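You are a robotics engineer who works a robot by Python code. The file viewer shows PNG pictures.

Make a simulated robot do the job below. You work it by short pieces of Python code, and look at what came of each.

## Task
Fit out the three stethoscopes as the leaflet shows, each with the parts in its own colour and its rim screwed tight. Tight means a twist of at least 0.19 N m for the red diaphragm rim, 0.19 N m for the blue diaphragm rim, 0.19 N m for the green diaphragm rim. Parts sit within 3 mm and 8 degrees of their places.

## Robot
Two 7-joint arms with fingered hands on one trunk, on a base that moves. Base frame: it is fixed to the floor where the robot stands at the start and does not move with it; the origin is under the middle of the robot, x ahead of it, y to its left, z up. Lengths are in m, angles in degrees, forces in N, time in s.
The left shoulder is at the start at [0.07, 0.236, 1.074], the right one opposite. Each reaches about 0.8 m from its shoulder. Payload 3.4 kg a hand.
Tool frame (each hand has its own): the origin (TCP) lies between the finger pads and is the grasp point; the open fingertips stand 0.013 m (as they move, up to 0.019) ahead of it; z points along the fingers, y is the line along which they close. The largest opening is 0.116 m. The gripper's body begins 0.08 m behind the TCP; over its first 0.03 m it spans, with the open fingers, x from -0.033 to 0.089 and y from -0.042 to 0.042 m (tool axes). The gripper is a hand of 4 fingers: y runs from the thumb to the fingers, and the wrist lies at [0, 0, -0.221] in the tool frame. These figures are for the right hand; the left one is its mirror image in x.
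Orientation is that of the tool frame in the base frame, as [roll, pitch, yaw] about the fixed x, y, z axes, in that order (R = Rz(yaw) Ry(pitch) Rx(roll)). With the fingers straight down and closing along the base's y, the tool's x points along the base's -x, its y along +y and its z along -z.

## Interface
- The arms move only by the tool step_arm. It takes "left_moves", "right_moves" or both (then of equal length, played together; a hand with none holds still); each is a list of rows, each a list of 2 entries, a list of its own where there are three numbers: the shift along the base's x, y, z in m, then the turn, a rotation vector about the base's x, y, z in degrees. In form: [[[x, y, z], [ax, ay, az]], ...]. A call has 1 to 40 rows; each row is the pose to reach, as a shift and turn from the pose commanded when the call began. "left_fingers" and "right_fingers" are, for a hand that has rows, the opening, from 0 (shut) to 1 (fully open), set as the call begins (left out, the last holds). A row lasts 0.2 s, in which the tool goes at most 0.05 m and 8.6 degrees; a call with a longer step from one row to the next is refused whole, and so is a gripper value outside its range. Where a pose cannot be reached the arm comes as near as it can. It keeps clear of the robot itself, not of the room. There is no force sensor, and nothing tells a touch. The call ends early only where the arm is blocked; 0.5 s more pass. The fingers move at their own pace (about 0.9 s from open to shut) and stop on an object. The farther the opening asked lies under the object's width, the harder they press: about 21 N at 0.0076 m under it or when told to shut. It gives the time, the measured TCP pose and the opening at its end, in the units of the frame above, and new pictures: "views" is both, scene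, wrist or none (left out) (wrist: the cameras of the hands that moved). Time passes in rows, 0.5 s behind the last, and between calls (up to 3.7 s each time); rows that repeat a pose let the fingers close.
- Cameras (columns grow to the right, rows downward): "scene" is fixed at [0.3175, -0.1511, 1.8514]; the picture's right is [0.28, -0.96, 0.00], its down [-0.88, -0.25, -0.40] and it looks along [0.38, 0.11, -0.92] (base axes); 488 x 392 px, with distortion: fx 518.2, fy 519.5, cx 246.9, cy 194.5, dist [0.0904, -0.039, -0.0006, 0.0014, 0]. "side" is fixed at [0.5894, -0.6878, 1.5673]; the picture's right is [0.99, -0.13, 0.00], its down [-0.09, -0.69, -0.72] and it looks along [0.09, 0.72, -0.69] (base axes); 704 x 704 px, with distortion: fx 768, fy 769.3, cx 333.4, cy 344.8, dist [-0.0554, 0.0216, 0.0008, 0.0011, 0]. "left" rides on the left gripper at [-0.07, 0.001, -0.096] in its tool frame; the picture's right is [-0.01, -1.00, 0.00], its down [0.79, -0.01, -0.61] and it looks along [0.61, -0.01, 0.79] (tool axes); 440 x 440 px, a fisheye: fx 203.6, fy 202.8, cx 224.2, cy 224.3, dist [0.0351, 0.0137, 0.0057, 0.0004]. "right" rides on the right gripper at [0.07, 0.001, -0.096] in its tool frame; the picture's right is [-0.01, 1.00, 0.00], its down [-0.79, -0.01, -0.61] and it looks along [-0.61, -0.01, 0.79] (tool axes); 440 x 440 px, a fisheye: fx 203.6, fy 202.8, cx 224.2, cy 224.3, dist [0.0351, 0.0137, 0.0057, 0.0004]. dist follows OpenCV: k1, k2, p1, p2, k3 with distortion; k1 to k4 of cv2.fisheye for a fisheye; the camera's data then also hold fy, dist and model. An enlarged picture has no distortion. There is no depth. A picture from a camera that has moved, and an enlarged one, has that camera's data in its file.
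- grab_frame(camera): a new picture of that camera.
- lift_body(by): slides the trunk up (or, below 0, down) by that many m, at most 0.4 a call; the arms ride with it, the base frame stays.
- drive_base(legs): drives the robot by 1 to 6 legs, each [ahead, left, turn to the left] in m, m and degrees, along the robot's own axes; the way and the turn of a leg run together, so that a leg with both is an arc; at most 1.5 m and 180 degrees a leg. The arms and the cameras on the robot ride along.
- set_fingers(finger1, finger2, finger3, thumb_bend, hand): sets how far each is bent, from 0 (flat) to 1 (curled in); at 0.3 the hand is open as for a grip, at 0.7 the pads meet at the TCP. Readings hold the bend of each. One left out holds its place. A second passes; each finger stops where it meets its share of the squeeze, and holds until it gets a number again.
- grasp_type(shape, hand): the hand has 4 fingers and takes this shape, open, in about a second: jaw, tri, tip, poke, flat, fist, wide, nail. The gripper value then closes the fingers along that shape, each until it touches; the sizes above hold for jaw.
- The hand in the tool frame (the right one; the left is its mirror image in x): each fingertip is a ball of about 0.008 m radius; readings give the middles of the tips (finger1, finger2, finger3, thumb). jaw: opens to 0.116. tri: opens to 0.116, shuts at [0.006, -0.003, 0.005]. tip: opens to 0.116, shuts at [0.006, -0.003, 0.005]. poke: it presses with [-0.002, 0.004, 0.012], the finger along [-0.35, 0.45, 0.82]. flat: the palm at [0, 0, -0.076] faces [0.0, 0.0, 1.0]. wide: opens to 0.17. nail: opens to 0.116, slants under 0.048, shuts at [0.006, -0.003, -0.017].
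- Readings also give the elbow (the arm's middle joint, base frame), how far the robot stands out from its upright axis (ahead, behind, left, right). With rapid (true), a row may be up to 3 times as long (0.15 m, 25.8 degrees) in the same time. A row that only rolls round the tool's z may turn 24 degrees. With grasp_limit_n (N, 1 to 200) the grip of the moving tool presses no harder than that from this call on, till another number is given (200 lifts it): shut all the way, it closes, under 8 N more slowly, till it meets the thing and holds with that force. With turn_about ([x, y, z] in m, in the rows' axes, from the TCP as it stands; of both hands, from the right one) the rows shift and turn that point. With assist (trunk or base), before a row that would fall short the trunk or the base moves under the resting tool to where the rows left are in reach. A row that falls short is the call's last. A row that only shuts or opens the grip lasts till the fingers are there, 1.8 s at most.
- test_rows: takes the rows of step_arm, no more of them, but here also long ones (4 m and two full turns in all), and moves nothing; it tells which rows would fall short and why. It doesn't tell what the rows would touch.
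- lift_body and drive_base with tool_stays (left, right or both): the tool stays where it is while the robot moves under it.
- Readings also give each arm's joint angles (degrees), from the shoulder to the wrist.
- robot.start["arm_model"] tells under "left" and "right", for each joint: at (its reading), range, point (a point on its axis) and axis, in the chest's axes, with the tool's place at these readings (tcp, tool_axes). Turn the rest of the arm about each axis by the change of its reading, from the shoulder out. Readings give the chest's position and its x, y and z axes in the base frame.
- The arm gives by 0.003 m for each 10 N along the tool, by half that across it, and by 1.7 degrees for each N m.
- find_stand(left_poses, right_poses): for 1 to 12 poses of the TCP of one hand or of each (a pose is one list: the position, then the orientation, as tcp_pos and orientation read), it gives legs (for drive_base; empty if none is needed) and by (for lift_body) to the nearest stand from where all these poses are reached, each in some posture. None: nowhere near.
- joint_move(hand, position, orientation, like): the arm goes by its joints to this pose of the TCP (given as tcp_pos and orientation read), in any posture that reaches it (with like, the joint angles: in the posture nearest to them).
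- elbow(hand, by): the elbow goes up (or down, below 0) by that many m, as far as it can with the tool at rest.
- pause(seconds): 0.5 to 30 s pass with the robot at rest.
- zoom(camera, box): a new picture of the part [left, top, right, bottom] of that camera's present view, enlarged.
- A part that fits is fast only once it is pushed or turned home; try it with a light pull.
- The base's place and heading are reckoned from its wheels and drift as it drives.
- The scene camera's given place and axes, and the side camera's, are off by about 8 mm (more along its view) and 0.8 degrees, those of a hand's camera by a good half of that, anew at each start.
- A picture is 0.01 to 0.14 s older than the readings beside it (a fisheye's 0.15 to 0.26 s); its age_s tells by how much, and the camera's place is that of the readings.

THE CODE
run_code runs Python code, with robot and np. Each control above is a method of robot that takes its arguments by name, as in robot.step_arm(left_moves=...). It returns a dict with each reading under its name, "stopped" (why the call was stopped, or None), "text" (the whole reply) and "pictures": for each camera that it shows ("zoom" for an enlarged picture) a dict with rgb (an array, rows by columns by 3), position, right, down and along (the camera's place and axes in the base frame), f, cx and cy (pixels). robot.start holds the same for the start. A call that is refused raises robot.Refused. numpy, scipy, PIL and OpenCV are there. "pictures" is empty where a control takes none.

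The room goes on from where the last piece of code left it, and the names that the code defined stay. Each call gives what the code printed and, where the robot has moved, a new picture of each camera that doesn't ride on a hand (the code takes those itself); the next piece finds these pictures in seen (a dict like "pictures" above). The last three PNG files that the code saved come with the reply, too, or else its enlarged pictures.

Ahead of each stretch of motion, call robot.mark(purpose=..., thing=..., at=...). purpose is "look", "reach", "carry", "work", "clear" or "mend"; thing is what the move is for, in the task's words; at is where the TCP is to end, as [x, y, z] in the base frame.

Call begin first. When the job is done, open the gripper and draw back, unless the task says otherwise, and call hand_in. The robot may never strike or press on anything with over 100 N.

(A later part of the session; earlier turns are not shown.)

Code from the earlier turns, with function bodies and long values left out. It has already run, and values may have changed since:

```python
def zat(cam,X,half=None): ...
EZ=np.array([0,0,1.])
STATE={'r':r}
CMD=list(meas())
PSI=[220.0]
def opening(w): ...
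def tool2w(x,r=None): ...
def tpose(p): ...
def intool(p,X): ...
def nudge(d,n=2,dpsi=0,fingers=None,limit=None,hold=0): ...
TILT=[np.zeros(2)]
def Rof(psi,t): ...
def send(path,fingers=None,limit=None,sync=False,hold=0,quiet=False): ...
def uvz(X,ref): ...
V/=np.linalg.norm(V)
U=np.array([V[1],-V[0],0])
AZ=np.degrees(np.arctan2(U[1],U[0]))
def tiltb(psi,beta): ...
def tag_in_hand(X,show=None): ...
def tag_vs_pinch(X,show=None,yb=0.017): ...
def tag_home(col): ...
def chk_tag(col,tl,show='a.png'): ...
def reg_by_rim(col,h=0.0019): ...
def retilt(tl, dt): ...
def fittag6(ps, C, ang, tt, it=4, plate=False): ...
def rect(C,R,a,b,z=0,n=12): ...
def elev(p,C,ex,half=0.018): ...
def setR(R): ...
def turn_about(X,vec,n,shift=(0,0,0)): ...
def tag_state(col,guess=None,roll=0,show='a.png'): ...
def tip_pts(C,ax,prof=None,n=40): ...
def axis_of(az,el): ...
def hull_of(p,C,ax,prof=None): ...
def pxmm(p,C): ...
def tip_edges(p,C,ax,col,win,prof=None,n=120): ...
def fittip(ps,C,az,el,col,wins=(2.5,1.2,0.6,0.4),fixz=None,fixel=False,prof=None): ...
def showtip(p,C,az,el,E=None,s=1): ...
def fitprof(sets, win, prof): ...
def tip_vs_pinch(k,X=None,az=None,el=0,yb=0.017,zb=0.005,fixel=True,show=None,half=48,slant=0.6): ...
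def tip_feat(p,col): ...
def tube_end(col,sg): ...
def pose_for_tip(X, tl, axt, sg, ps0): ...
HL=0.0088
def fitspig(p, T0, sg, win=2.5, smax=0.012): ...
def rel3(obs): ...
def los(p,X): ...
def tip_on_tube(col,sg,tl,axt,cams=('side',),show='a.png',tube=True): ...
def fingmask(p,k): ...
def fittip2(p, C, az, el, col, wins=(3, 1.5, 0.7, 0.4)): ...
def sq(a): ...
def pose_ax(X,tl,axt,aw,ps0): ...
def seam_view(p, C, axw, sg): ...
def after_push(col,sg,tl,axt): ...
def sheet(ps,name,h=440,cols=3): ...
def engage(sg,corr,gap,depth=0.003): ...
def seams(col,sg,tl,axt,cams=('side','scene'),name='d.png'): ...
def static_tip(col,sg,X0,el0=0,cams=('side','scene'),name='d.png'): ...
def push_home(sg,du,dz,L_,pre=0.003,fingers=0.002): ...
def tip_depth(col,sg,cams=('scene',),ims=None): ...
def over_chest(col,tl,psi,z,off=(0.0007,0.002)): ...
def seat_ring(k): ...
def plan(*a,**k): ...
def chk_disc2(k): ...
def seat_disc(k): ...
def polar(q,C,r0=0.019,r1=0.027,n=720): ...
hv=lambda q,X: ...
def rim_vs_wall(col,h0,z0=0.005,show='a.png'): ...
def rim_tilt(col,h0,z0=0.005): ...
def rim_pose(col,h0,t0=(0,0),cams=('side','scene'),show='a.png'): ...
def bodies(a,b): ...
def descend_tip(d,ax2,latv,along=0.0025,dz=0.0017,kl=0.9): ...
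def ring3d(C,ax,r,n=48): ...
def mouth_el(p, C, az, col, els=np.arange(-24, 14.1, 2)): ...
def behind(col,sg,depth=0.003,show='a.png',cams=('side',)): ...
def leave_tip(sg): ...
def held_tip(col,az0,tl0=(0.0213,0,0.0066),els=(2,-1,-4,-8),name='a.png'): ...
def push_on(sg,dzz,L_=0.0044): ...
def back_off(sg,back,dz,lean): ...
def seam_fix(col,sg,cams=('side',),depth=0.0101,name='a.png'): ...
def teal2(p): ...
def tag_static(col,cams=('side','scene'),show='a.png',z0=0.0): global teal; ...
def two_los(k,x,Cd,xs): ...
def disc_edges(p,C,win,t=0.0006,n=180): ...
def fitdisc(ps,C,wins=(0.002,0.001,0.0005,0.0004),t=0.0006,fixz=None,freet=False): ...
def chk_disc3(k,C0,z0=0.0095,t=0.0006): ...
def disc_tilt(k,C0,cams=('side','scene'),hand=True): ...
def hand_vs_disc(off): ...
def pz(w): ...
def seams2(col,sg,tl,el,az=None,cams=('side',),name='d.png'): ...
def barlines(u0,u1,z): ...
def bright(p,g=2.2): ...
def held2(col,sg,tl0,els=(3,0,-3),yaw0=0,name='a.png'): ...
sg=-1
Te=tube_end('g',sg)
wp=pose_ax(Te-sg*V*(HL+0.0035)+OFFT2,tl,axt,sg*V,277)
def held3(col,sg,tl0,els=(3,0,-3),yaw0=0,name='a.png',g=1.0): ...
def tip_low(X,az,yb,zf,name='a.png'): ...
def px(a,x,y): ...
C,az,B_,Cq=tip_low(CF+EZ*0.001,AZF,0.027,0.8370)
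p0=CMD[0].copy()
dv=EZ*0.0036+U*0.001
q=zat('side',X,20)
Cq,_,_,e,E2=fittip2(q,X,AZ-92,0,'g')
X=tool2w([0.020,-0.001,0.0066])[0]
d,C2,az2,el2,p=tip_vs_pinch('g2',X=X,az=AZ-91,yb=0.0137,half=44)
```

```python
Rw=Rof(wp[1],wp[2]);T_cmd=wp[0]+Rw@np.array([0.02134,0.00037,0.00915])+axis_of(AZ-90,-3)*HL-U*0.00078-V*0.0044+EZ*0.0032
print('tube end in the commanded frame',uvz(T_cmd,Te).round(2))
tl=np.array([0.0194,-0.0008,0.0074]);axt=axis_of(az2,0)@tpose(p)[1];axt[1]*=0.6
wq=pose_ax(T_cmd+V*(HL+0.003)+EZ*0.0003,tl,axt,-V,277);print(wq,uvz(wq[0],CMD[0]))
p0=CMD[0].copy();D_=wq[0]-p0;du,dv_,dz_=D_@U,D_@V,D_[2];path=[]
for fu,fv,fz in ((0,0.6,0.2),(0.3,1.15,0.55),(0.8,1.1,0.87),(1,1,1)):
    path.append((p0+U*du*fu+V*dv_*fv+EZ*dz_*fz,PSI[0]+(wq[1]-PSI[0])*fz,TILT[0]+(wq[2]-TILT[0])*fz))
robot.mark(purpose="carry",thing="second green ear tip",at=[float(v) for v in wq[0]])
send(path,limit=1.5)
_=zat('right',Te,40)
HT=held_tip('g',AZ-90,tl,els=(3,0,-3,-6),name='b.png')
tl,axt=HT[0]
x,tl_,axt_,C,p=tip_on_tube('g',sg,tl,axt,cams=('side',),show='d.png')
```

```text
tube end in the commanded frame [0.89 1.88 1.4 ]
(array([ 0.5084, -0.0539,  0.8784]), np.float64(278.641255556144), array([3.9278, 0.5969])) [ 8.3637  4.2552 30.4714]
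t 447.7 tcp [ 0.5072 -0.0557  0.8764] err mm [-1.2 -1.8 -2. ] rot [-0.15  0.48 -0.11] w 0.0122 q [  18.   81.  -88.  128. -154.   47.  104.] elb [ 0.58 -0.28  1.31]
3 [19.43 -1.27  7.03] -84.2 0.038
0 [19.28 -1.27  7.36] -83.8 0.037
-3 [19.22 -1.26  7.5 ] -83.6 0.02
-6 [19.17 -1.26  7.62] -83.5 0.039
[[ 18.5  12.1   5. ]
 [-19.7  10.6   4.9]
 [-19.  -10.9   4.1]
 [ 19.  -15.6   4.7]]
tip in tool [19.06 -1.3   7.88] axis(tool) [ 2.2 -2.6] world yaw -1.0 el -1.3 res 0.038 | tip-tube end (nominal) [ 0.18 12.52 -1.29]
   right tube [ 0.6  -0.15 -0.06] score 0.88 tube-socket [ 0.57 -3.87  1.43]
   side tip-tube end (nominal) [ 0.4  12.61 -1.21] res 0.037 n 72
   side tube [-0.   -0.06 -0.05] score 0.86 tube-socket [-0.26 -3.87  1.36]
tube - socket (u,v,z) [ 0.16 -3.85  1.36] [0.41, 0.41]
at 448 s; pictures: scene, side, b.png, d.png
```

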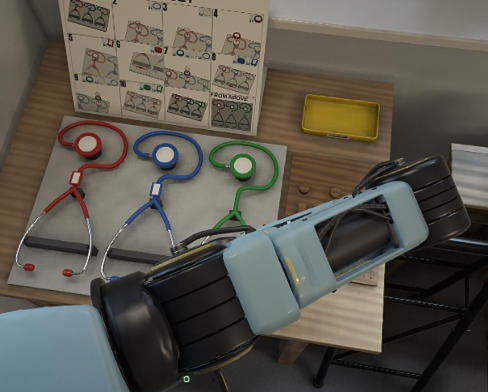

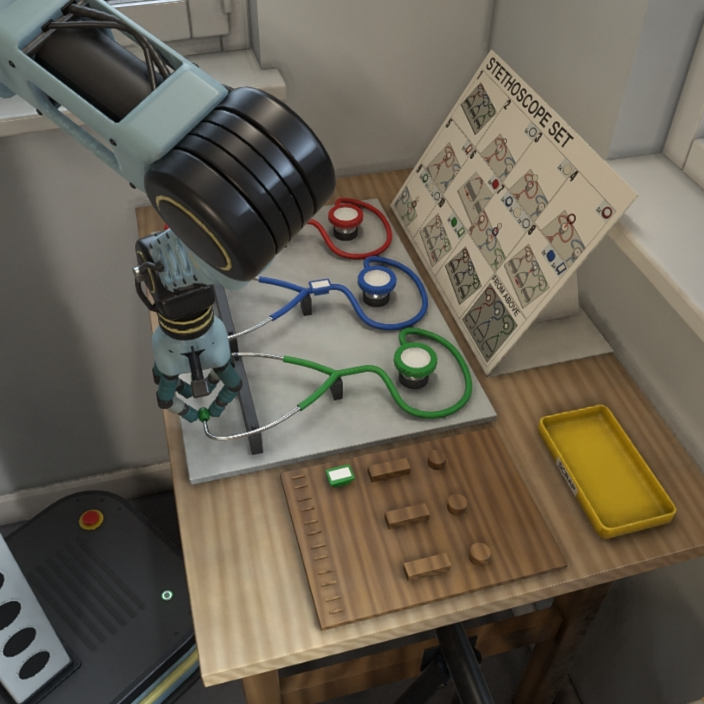

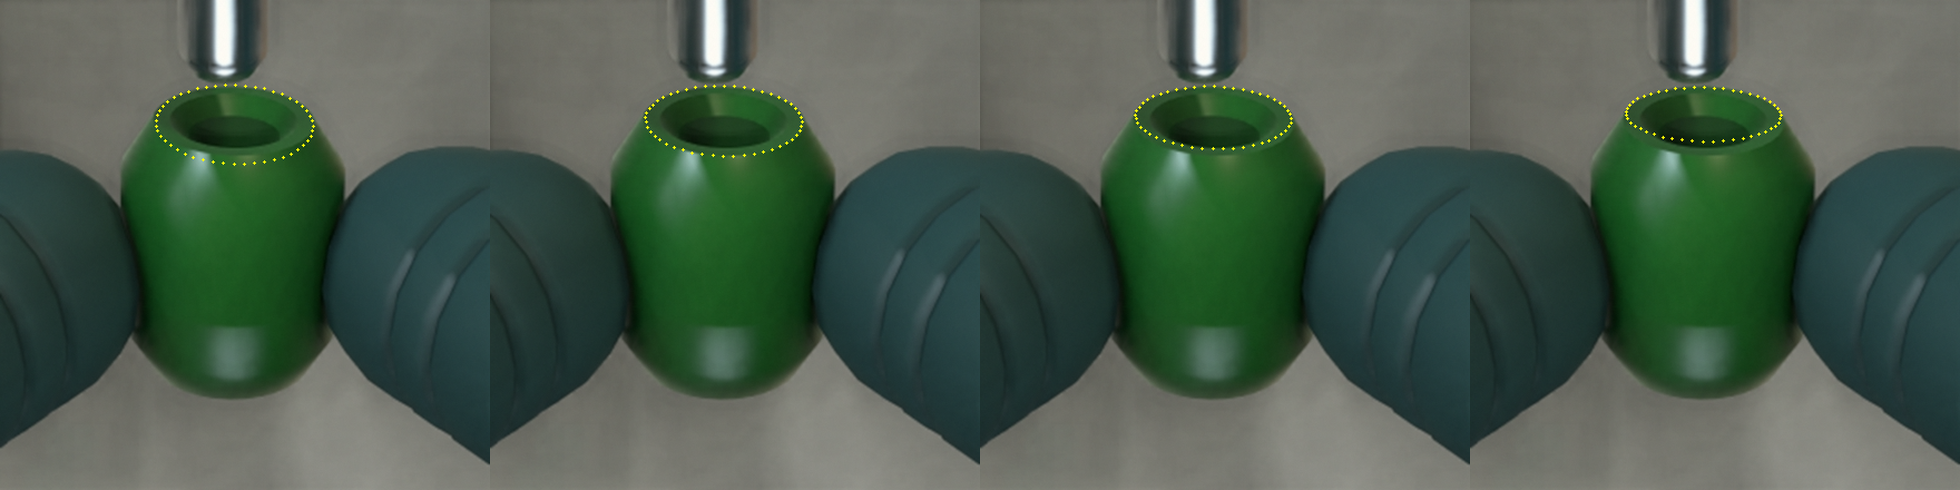

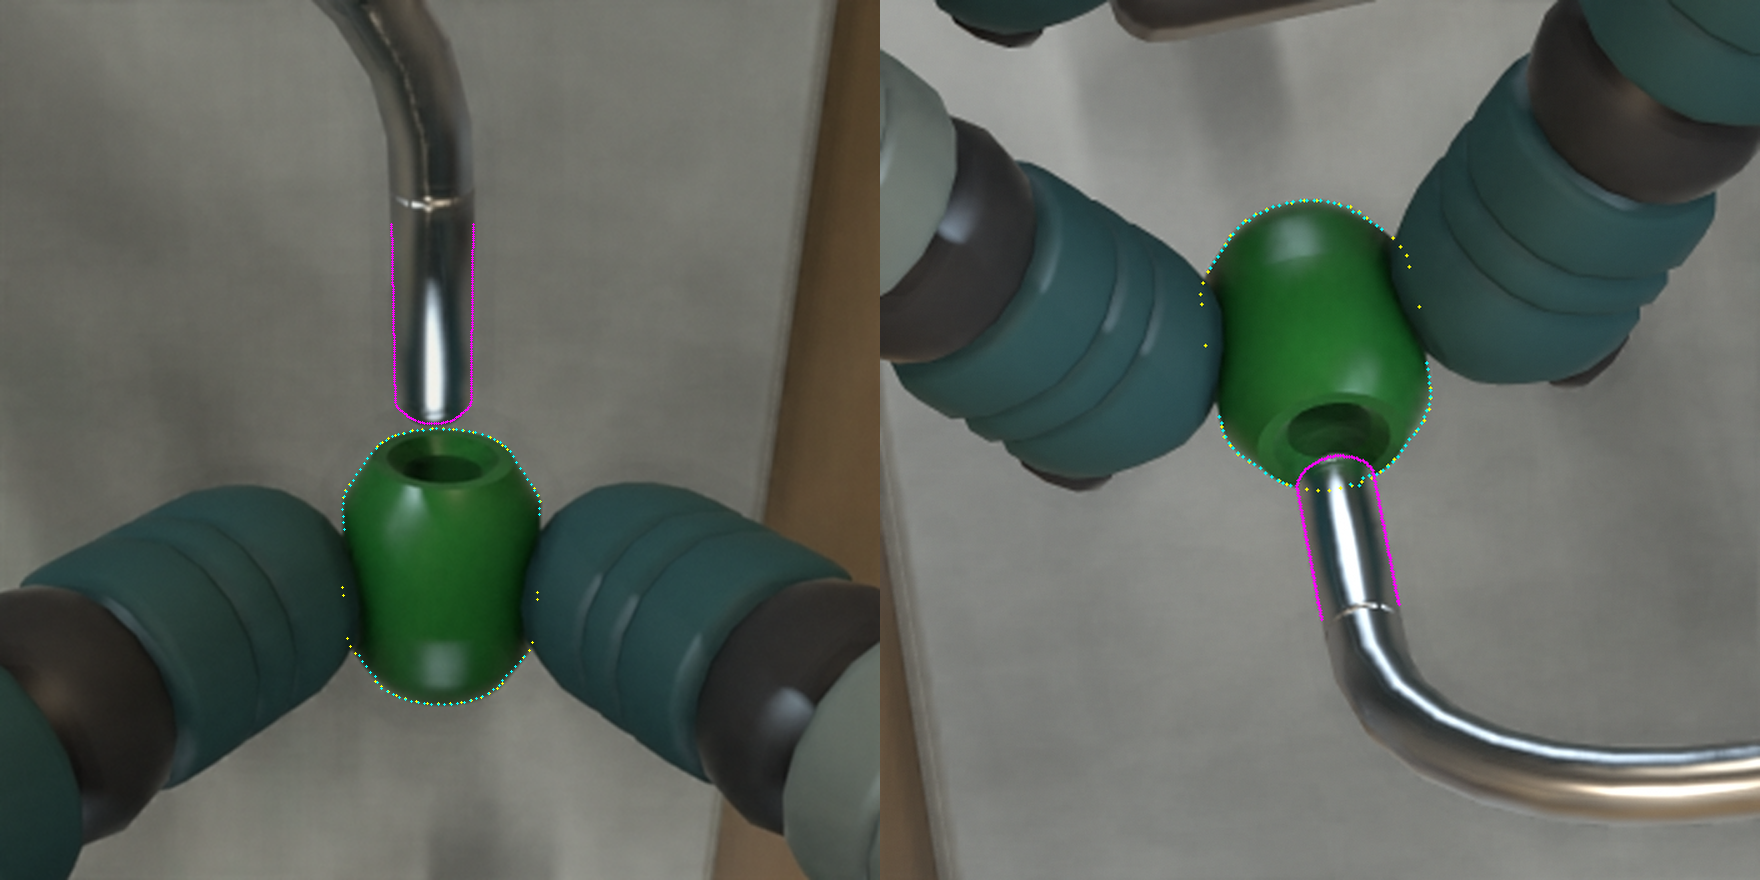

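```python
robot.mark(purpose="work",thing="second green ear tip",at=[float(v) for v in CMD[0]-V*0.006+EZ*0.001])
p0=CMD[0].copy();corr=U*0.0002+EZ*0.0011
send([(p0+corr*0.9-V*0.0012,PSI[0]),(p0+corr-V*0.0034,PSI[0]),(p0+corr-V*0.0050,PSI[0]),(p0+corr-V*0.0060,PSI[0])])
print(np.array(STATE['r']['right_fingertips'])*1000)
_=zat('right',Te,40)
H2=held3('g',-1,np.array([0.0188,-0.0012,0.0078]))
```

```text
t 449.0 tcp [ 0.5073 -0.0614  0.8791] err mm [-2.  -1.6 -0.4] rot [-0.05  0.5  -0.11] w 0.0123 q [  18.   82.  -88.  129. -155.   46.  104.] elb [ 0.58 -0.28  1.31]
[[ 19.5  12.    3.8]
 [-19.7  10.6   4.9]
 [-19.  -10.9   4.1]
 [ 19.  -15.6   4.7]]
3 [18.93 -1.47  6.82] 2.2 0.067 [0.18 6.62 2.97] [-0.36  7.03  3.33] 0.098
0 [18.81 -1.5   7.07] 1.4 0.062 [0.2  6.76 2.72] [-0.34  7.13  3.05] 0.082
-3 [18.59 -1.52  7.49] 1.7 0.054 [0.22 7.01 2.32] [-0.34  7.41  2.67] 0.067
seam views for el -3
at 449 s; pictures: scene, side, a.png
```

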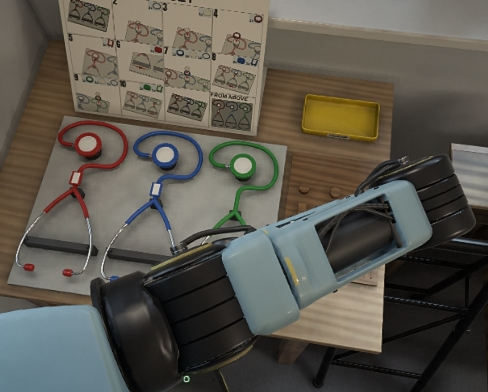

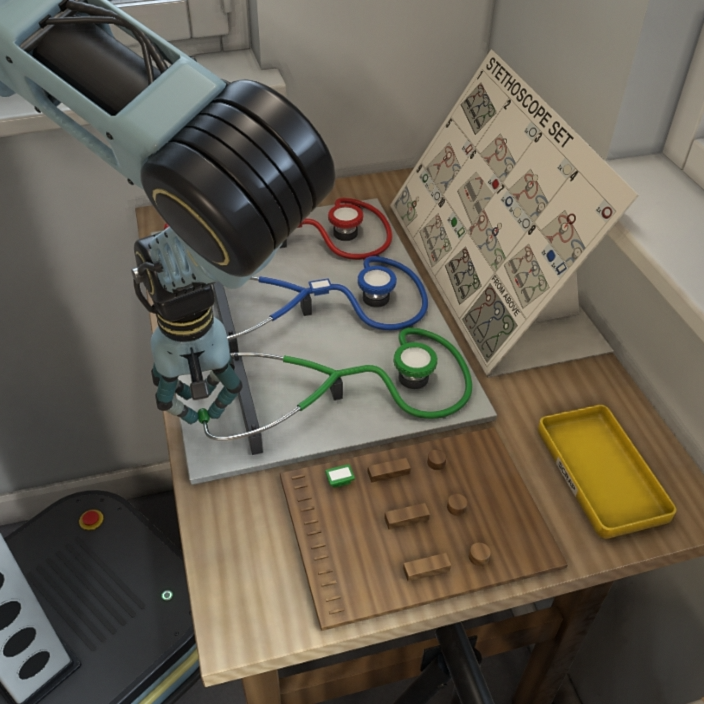

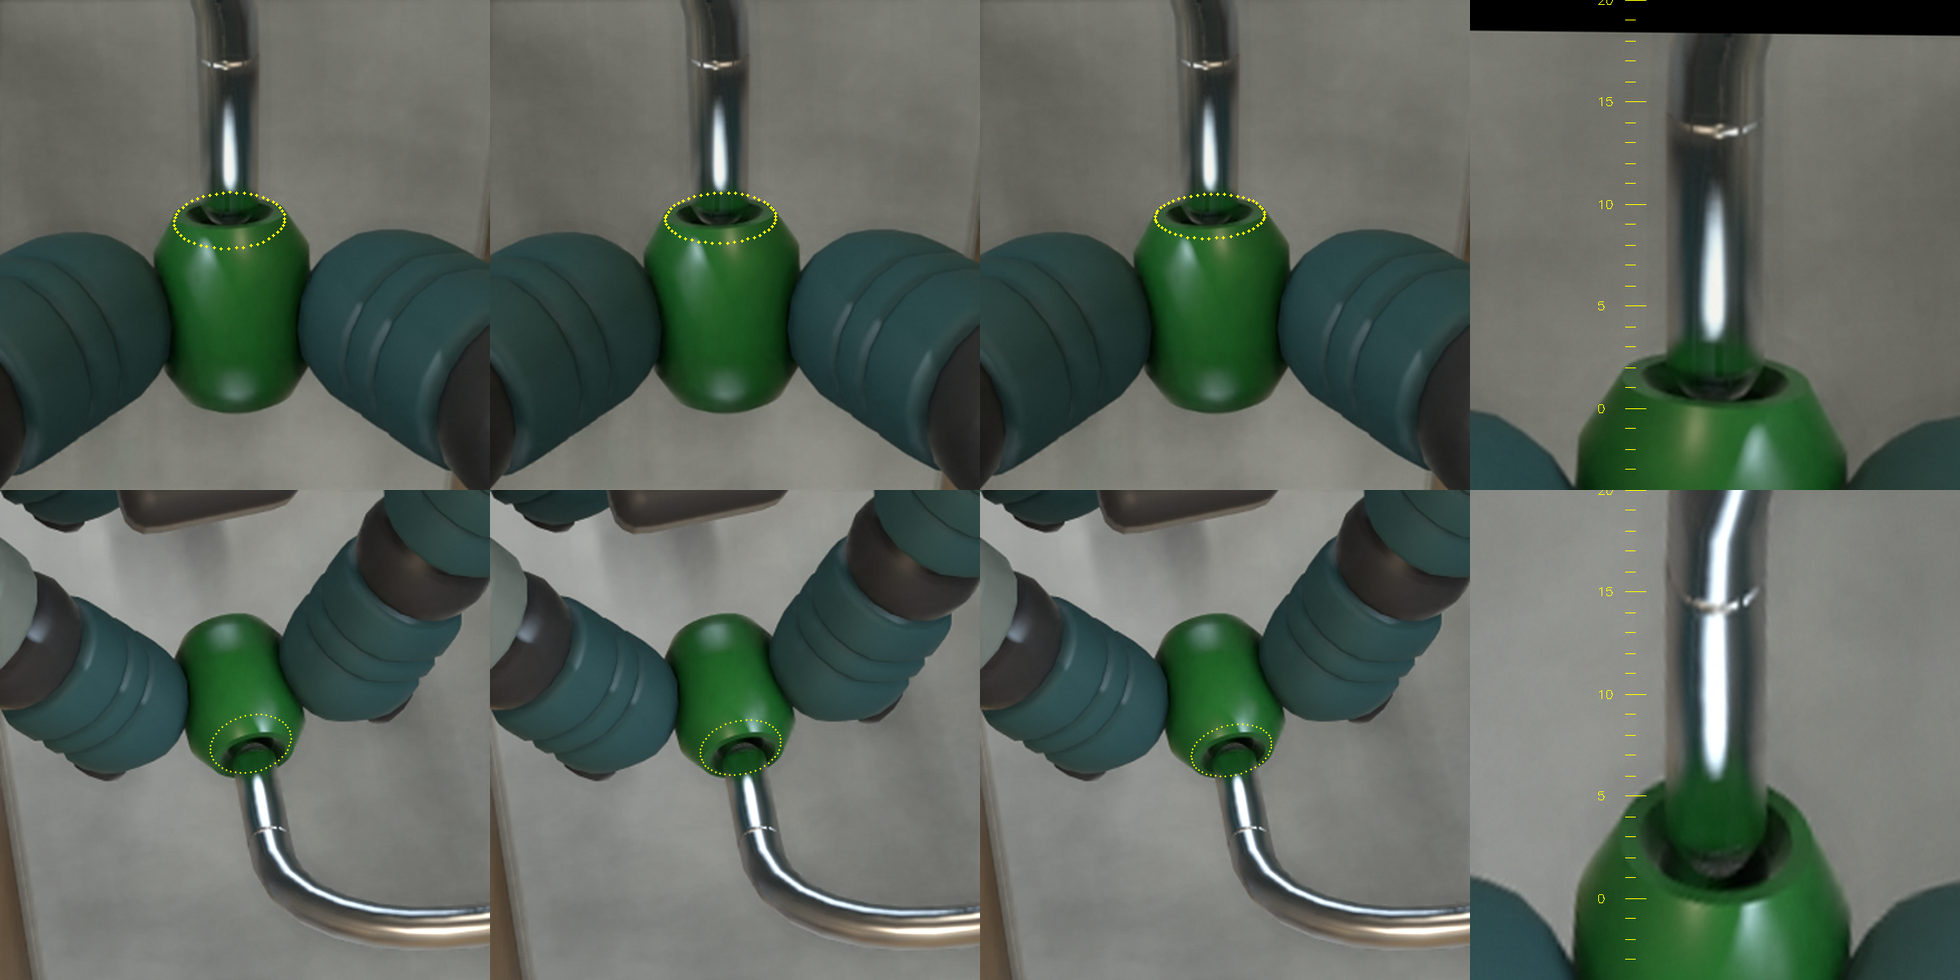

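```python
H2=held3('g',-1,np.array([0.0188,-0.0014,0.0078]),els=(-8,-11,-14))
```

```text
-8 [18.42 -1.54  7.82] 1.9 0.052 [0.23 7.2  2.  ] [-0.36  7.62  2.37] 0.042
-11 [18.31 -1.53  8.08] 2.4 0.042 [0.22 7.33 1.75] [-0.37  7.82  2.19] 0.038
-14 [18.24 -1.54  8.28] 2.4 0.029 [0.22 7.41 1.55] [-0.36  7.98  2.06] 0.037
seam views for el -14
at 449 s; pictures: a.png
```

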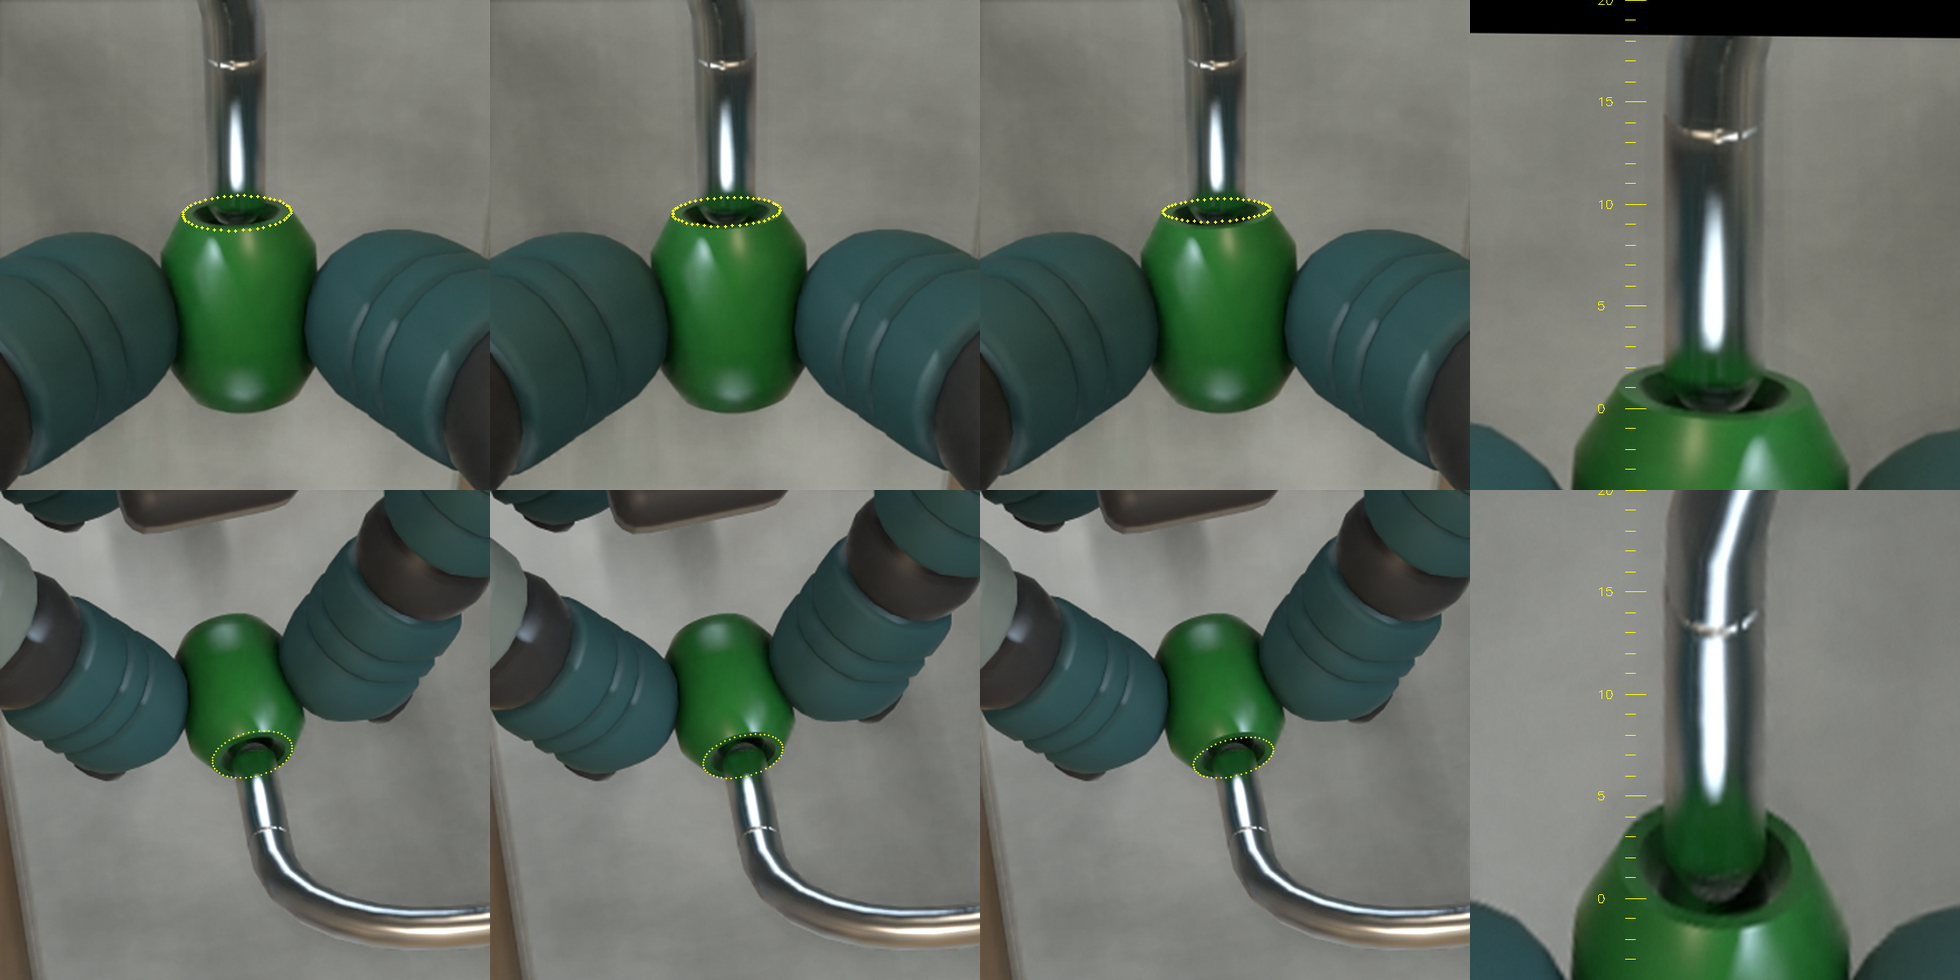

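```python
p0=CMD[0].copy();dzz=-EZ*0.0017+U*0.0003
send([(p0+dzz*0.9-V*0.0002,PSI[0]),(p0+dzz-V*0.0018,PSI[0]),(p0+dzz-V*0.0040,PSI[0])],limit=8,quiet=True)
send([(p0+dzz-V*0.0042,PSI[0])],limit=2)
print(np.array(STATE['r']['right_fingertips'])*1000)
_=zat('right',Te,40)
H2=held3('g',-1,np.array([0.0165,-0.0012,0.0088]),els=(5,0,-5))
```

```text
t 451.1 tcp [ 0.5087 -0.0655  0.8762] err mm [-1.5 -1.5 -1.6] rot [-0.15  0.48 -0.11] w 0.01 q [  17.   82.  -88.  129. -155.   45.  104.] elb [ 0.58 -0.28  1.32]
[[ 19.   10.9   4.9]
 [-18.9   8.    3.2]
 [-19.2  -8.4   2.9]
 [ 18.1 -14.    3.8]]
5 [16.51 -1.2   6.41] 0.1 0.06 [0.65 4.22 0.71] [-0.04  5.26  1.63] 0.085
0 [15.92 -1.25  7.53] 0.1 0.041 [ 0.68  4.89 -0.36] [-0.08  5.98  0.6 ] 0.054
-5 [15.6  -1.27  8.14] 0.5 0.043 [ 0.69  5.25 -0.95] [-0.1   6.44  0.09] 0.067
seam views for el 0
at 451 s; pictures: scene, side, a.png
```

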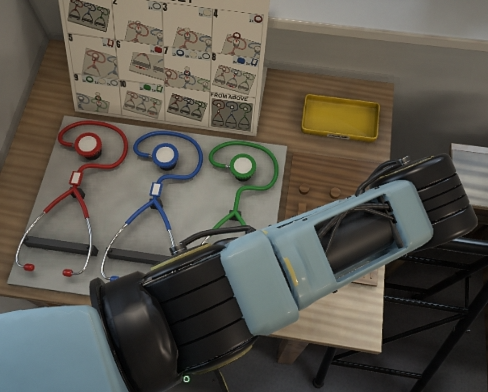

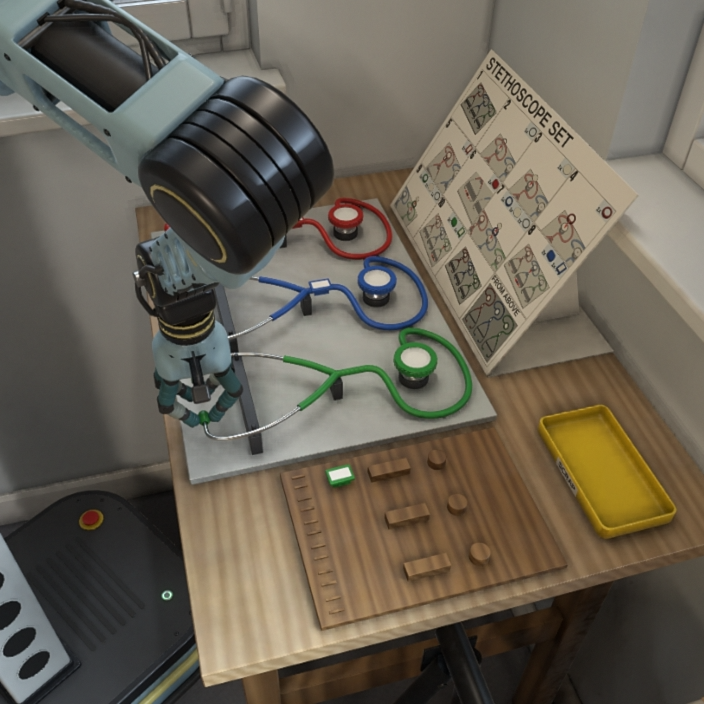

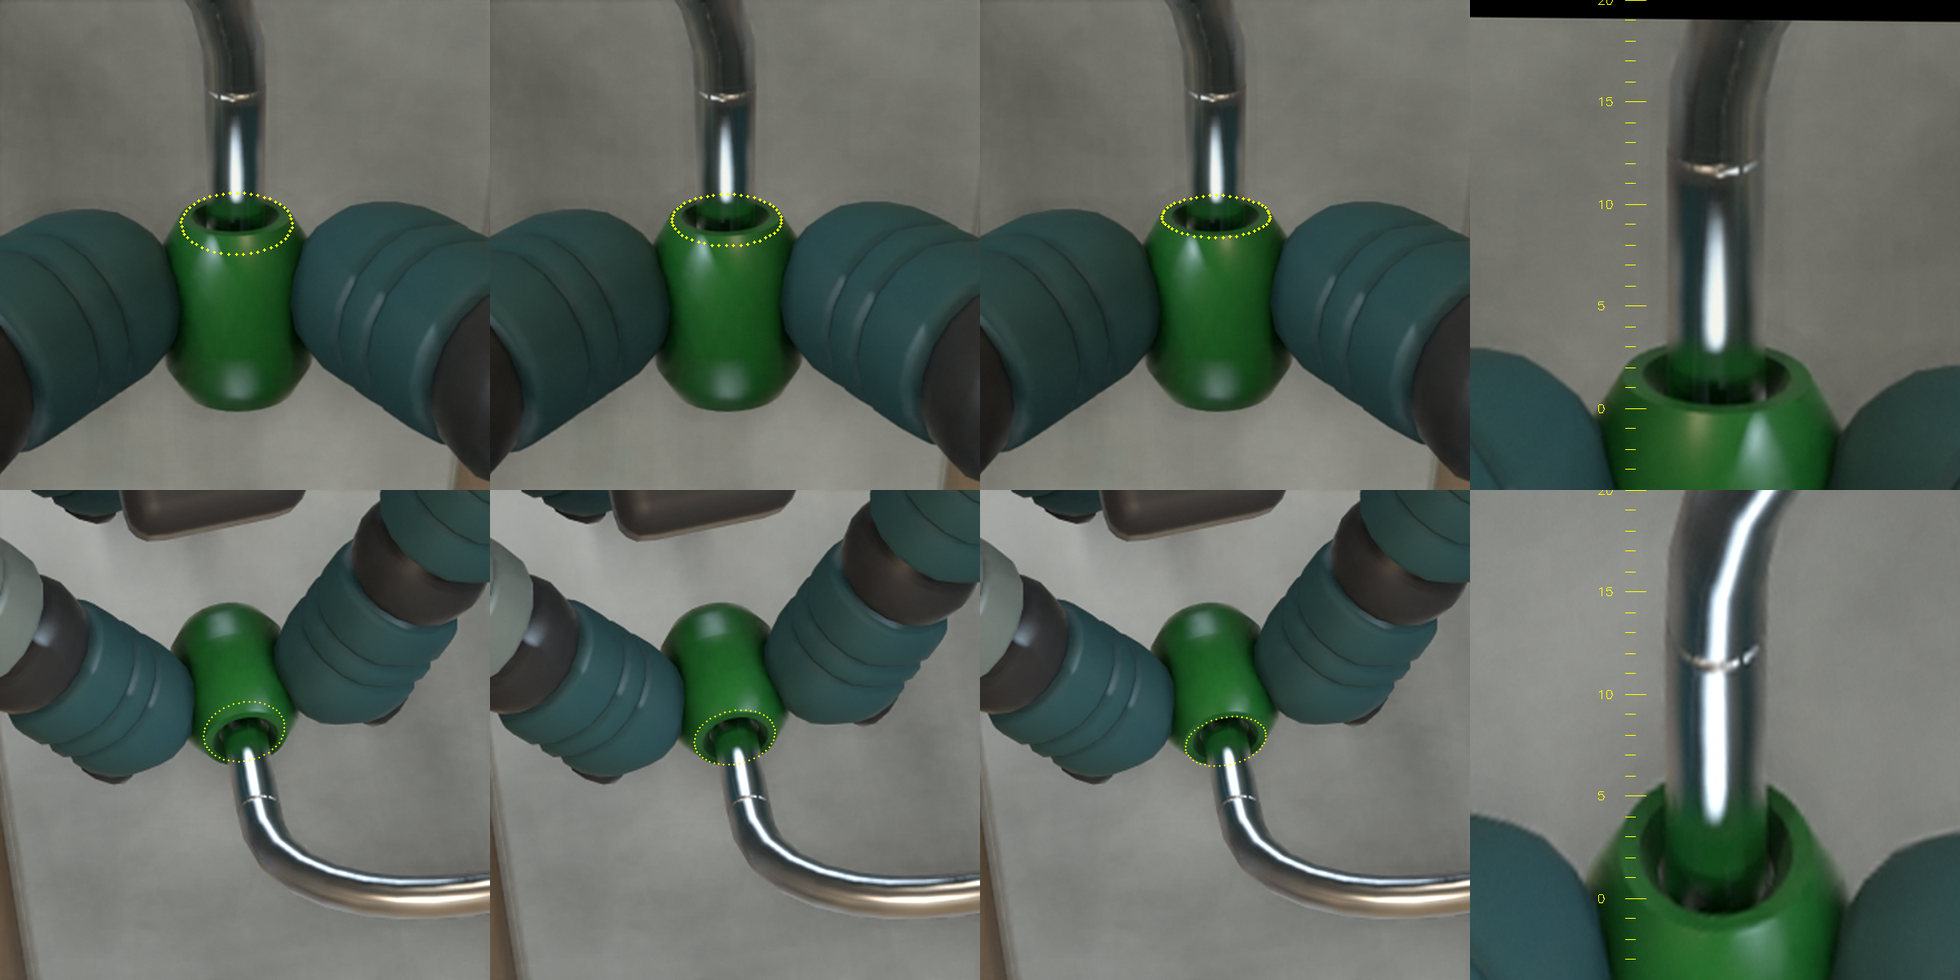

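```python
path=back_off(-1,0.0220,-0.0029,16)
path=[(q_[0]+U*0.0011*min(1,i/2),q_[1],q_[2]) for i,q_ in enumerate(path)]
send(path,fingers=opening(0.019),limit=10)
_=zat('right',Te,40)
dB=behind('g',-1,depth=0.002)
H2=held3('g',-1,intool(zat('right',Te,40),Te+V*0.0068),els=(0,-4,-8),name='b.png')
```

```text
t 455.5 tcp [ 0.508  -0.0463  0.8785] err mm [-0.8 -2.  -1.3] rot [ 0.06  0.47 -0.26] w 0.0193 q [ -58.   25.   11.  125. -137.   56.   29.] elb [ 0.32 -0.31  1.23]
hand cam: tip [ 1.22  6.31 -2.09] yaw 0.1 res 0.022 tip - pinch [  0.22 -17.64  -1.49] balls [[19.0, 17.4, 4.1], [19.0, -17.3, 3.1]]
side tip [ 1.29  4.53 -3.66] res 0.105 n 100
0 [36.14  0.15 -1.22] 0.0 0.022 [ 1.19  6.19 -1.91] [ 1.64  4.92 -3.04] 0.115
-4 [35.92  0.13 -0.56] 0.1 0.056 [ 1.19  6.63 -2.46] [ 1.55  5.73 -3.26] 0.109
-8 [35.7   0.12  0.04] 0.1 0.081 [ 1.2   7.03 -2.95] [ 1.58  6.08 -3.79] 0.118
seam views for el 0
at 456 s; pictures: scene, side, a.png, b.png
```

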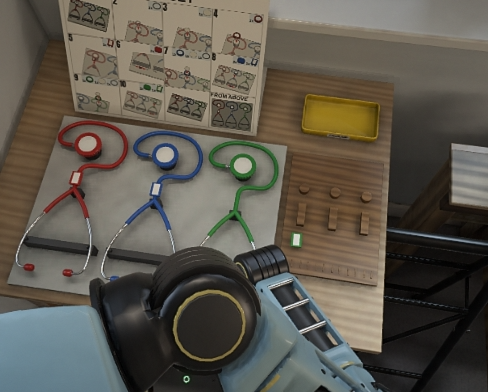

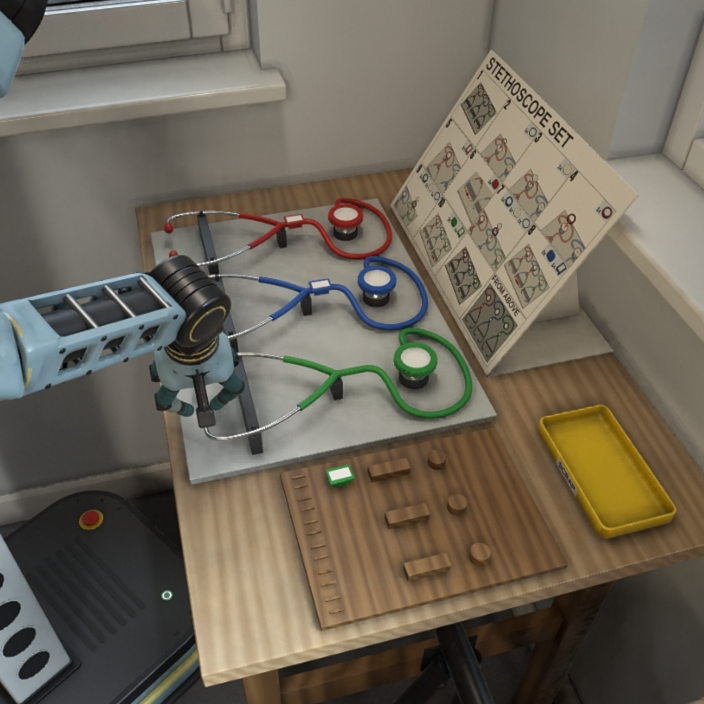

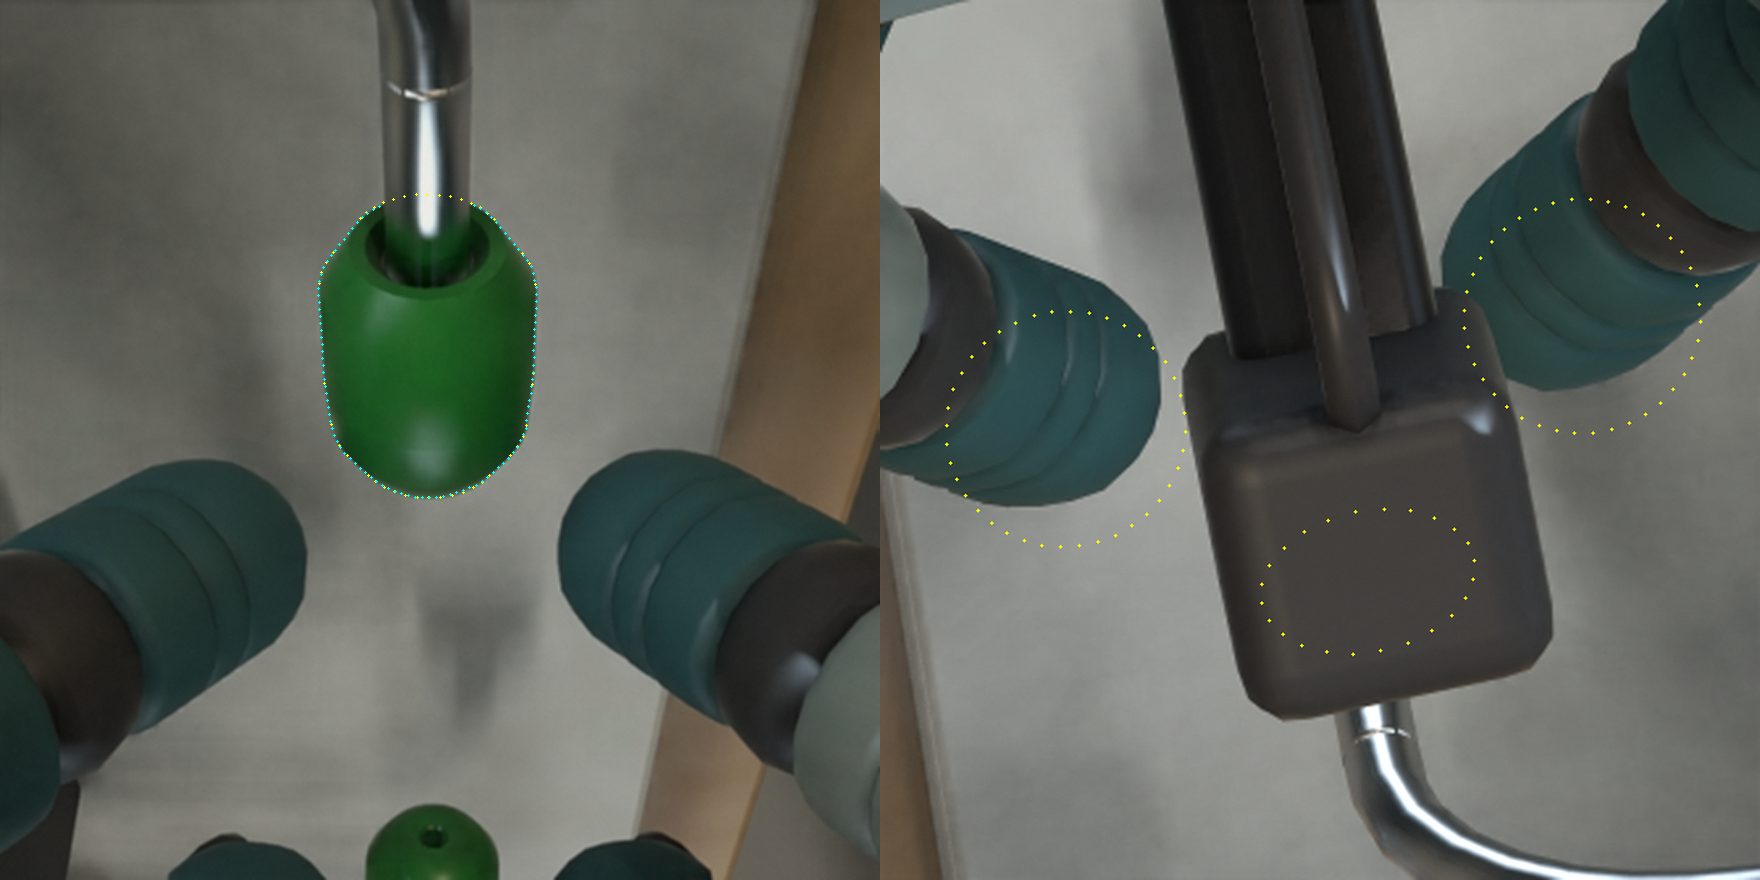

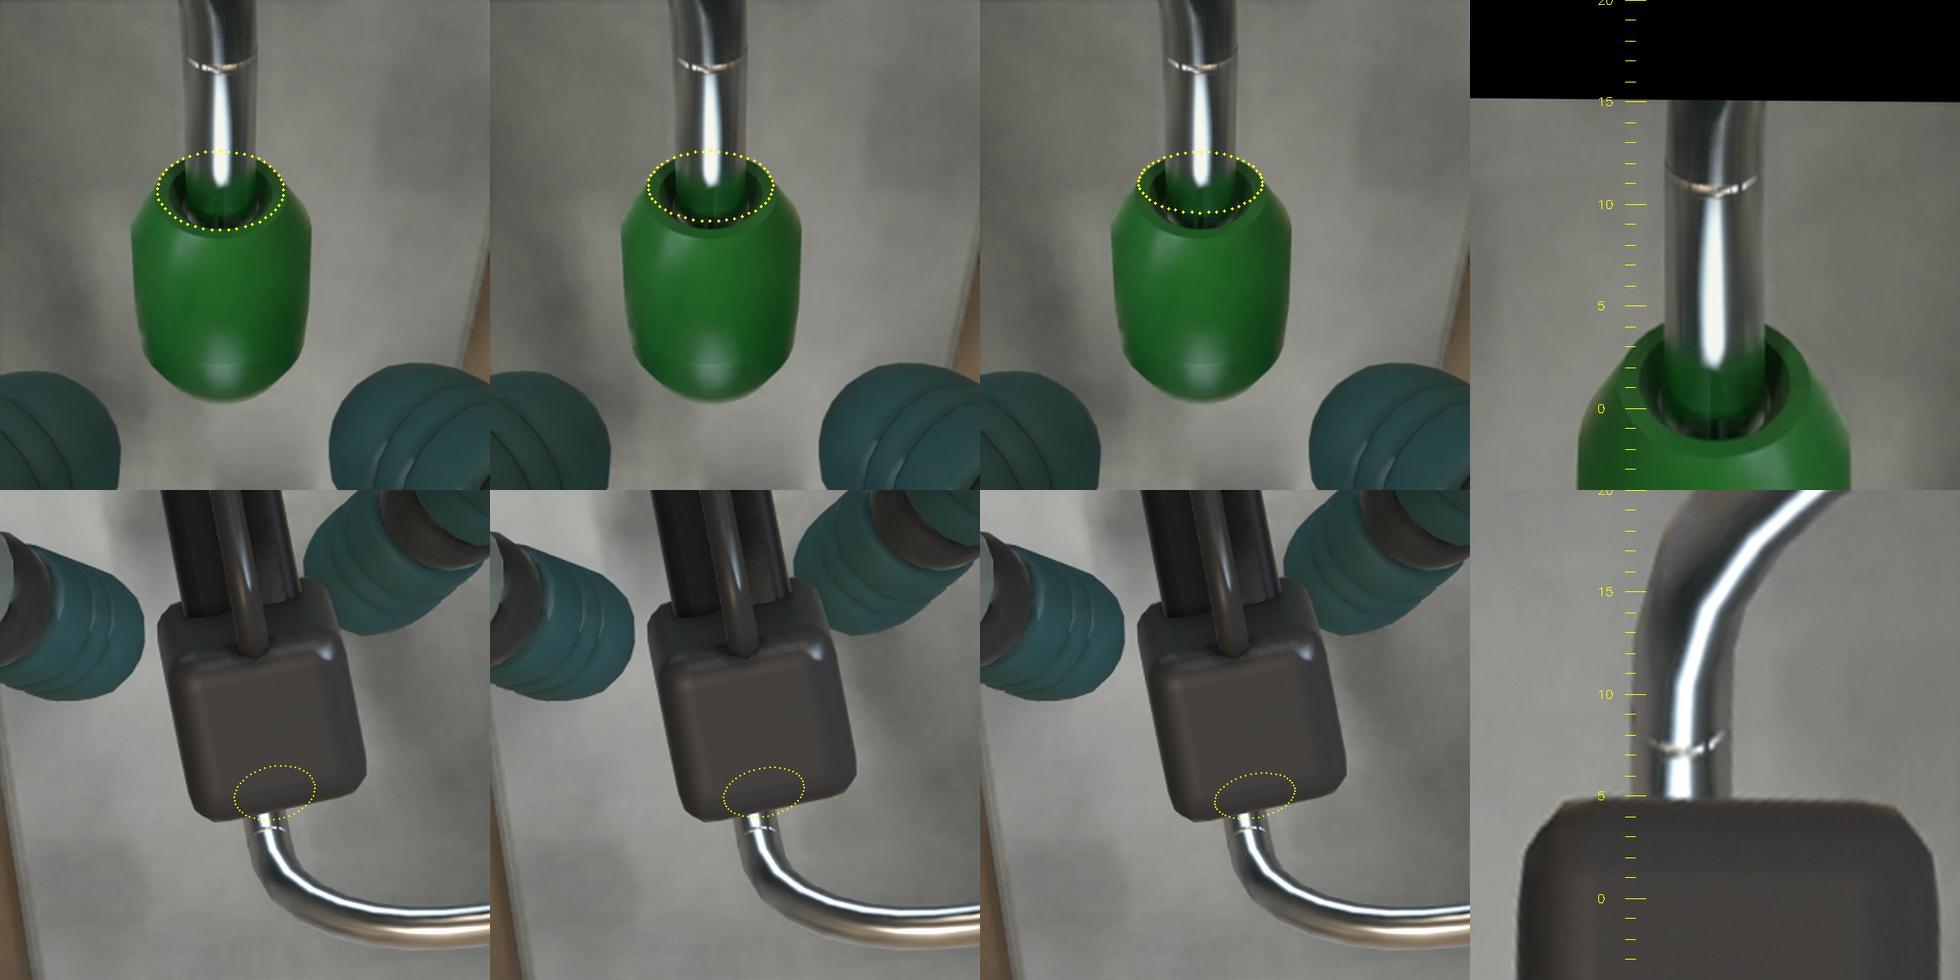

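```python
robot.mark(purpose="work",thing="second green ear tip",at=[float(v) for v in CMD[0]-V*0.016])
push_home(-1,0.0003,-0.0005,0.0162,pre=0.002)
_=zat('right',Te,40)
seam_fix('g',-1,cams=('side','scene'))
```

```text
t 458.1 tcp [ 0.5095 -0.0579  0.8788] err mm [-1.6  2.5 -0.5] rot [ 0.25  0.59 -0.22] w 0.0003 q [ -60.   26.   13.  124. -134.   55.   26.] elb [ 0.32 -0.31  1.24]
right [ 0.92 -1.81 -1.33] yaw 0.2 res 0.020 tip - pinch [  0.4 -14.   -1.3]
side [ 0.13 -0.57  0.  ] res 0.127 n 107
scene [-0.26 -1.56  0.  ] res 0.122 n 106
[[ 19.4   7.9   6.8]
 [-18.5   5.7   4. ]
 [-18.9  -5.1   3.9]
 [ 16.9   1.3   2.2]]
at 458 s; pictures: scene, side, a.png
```

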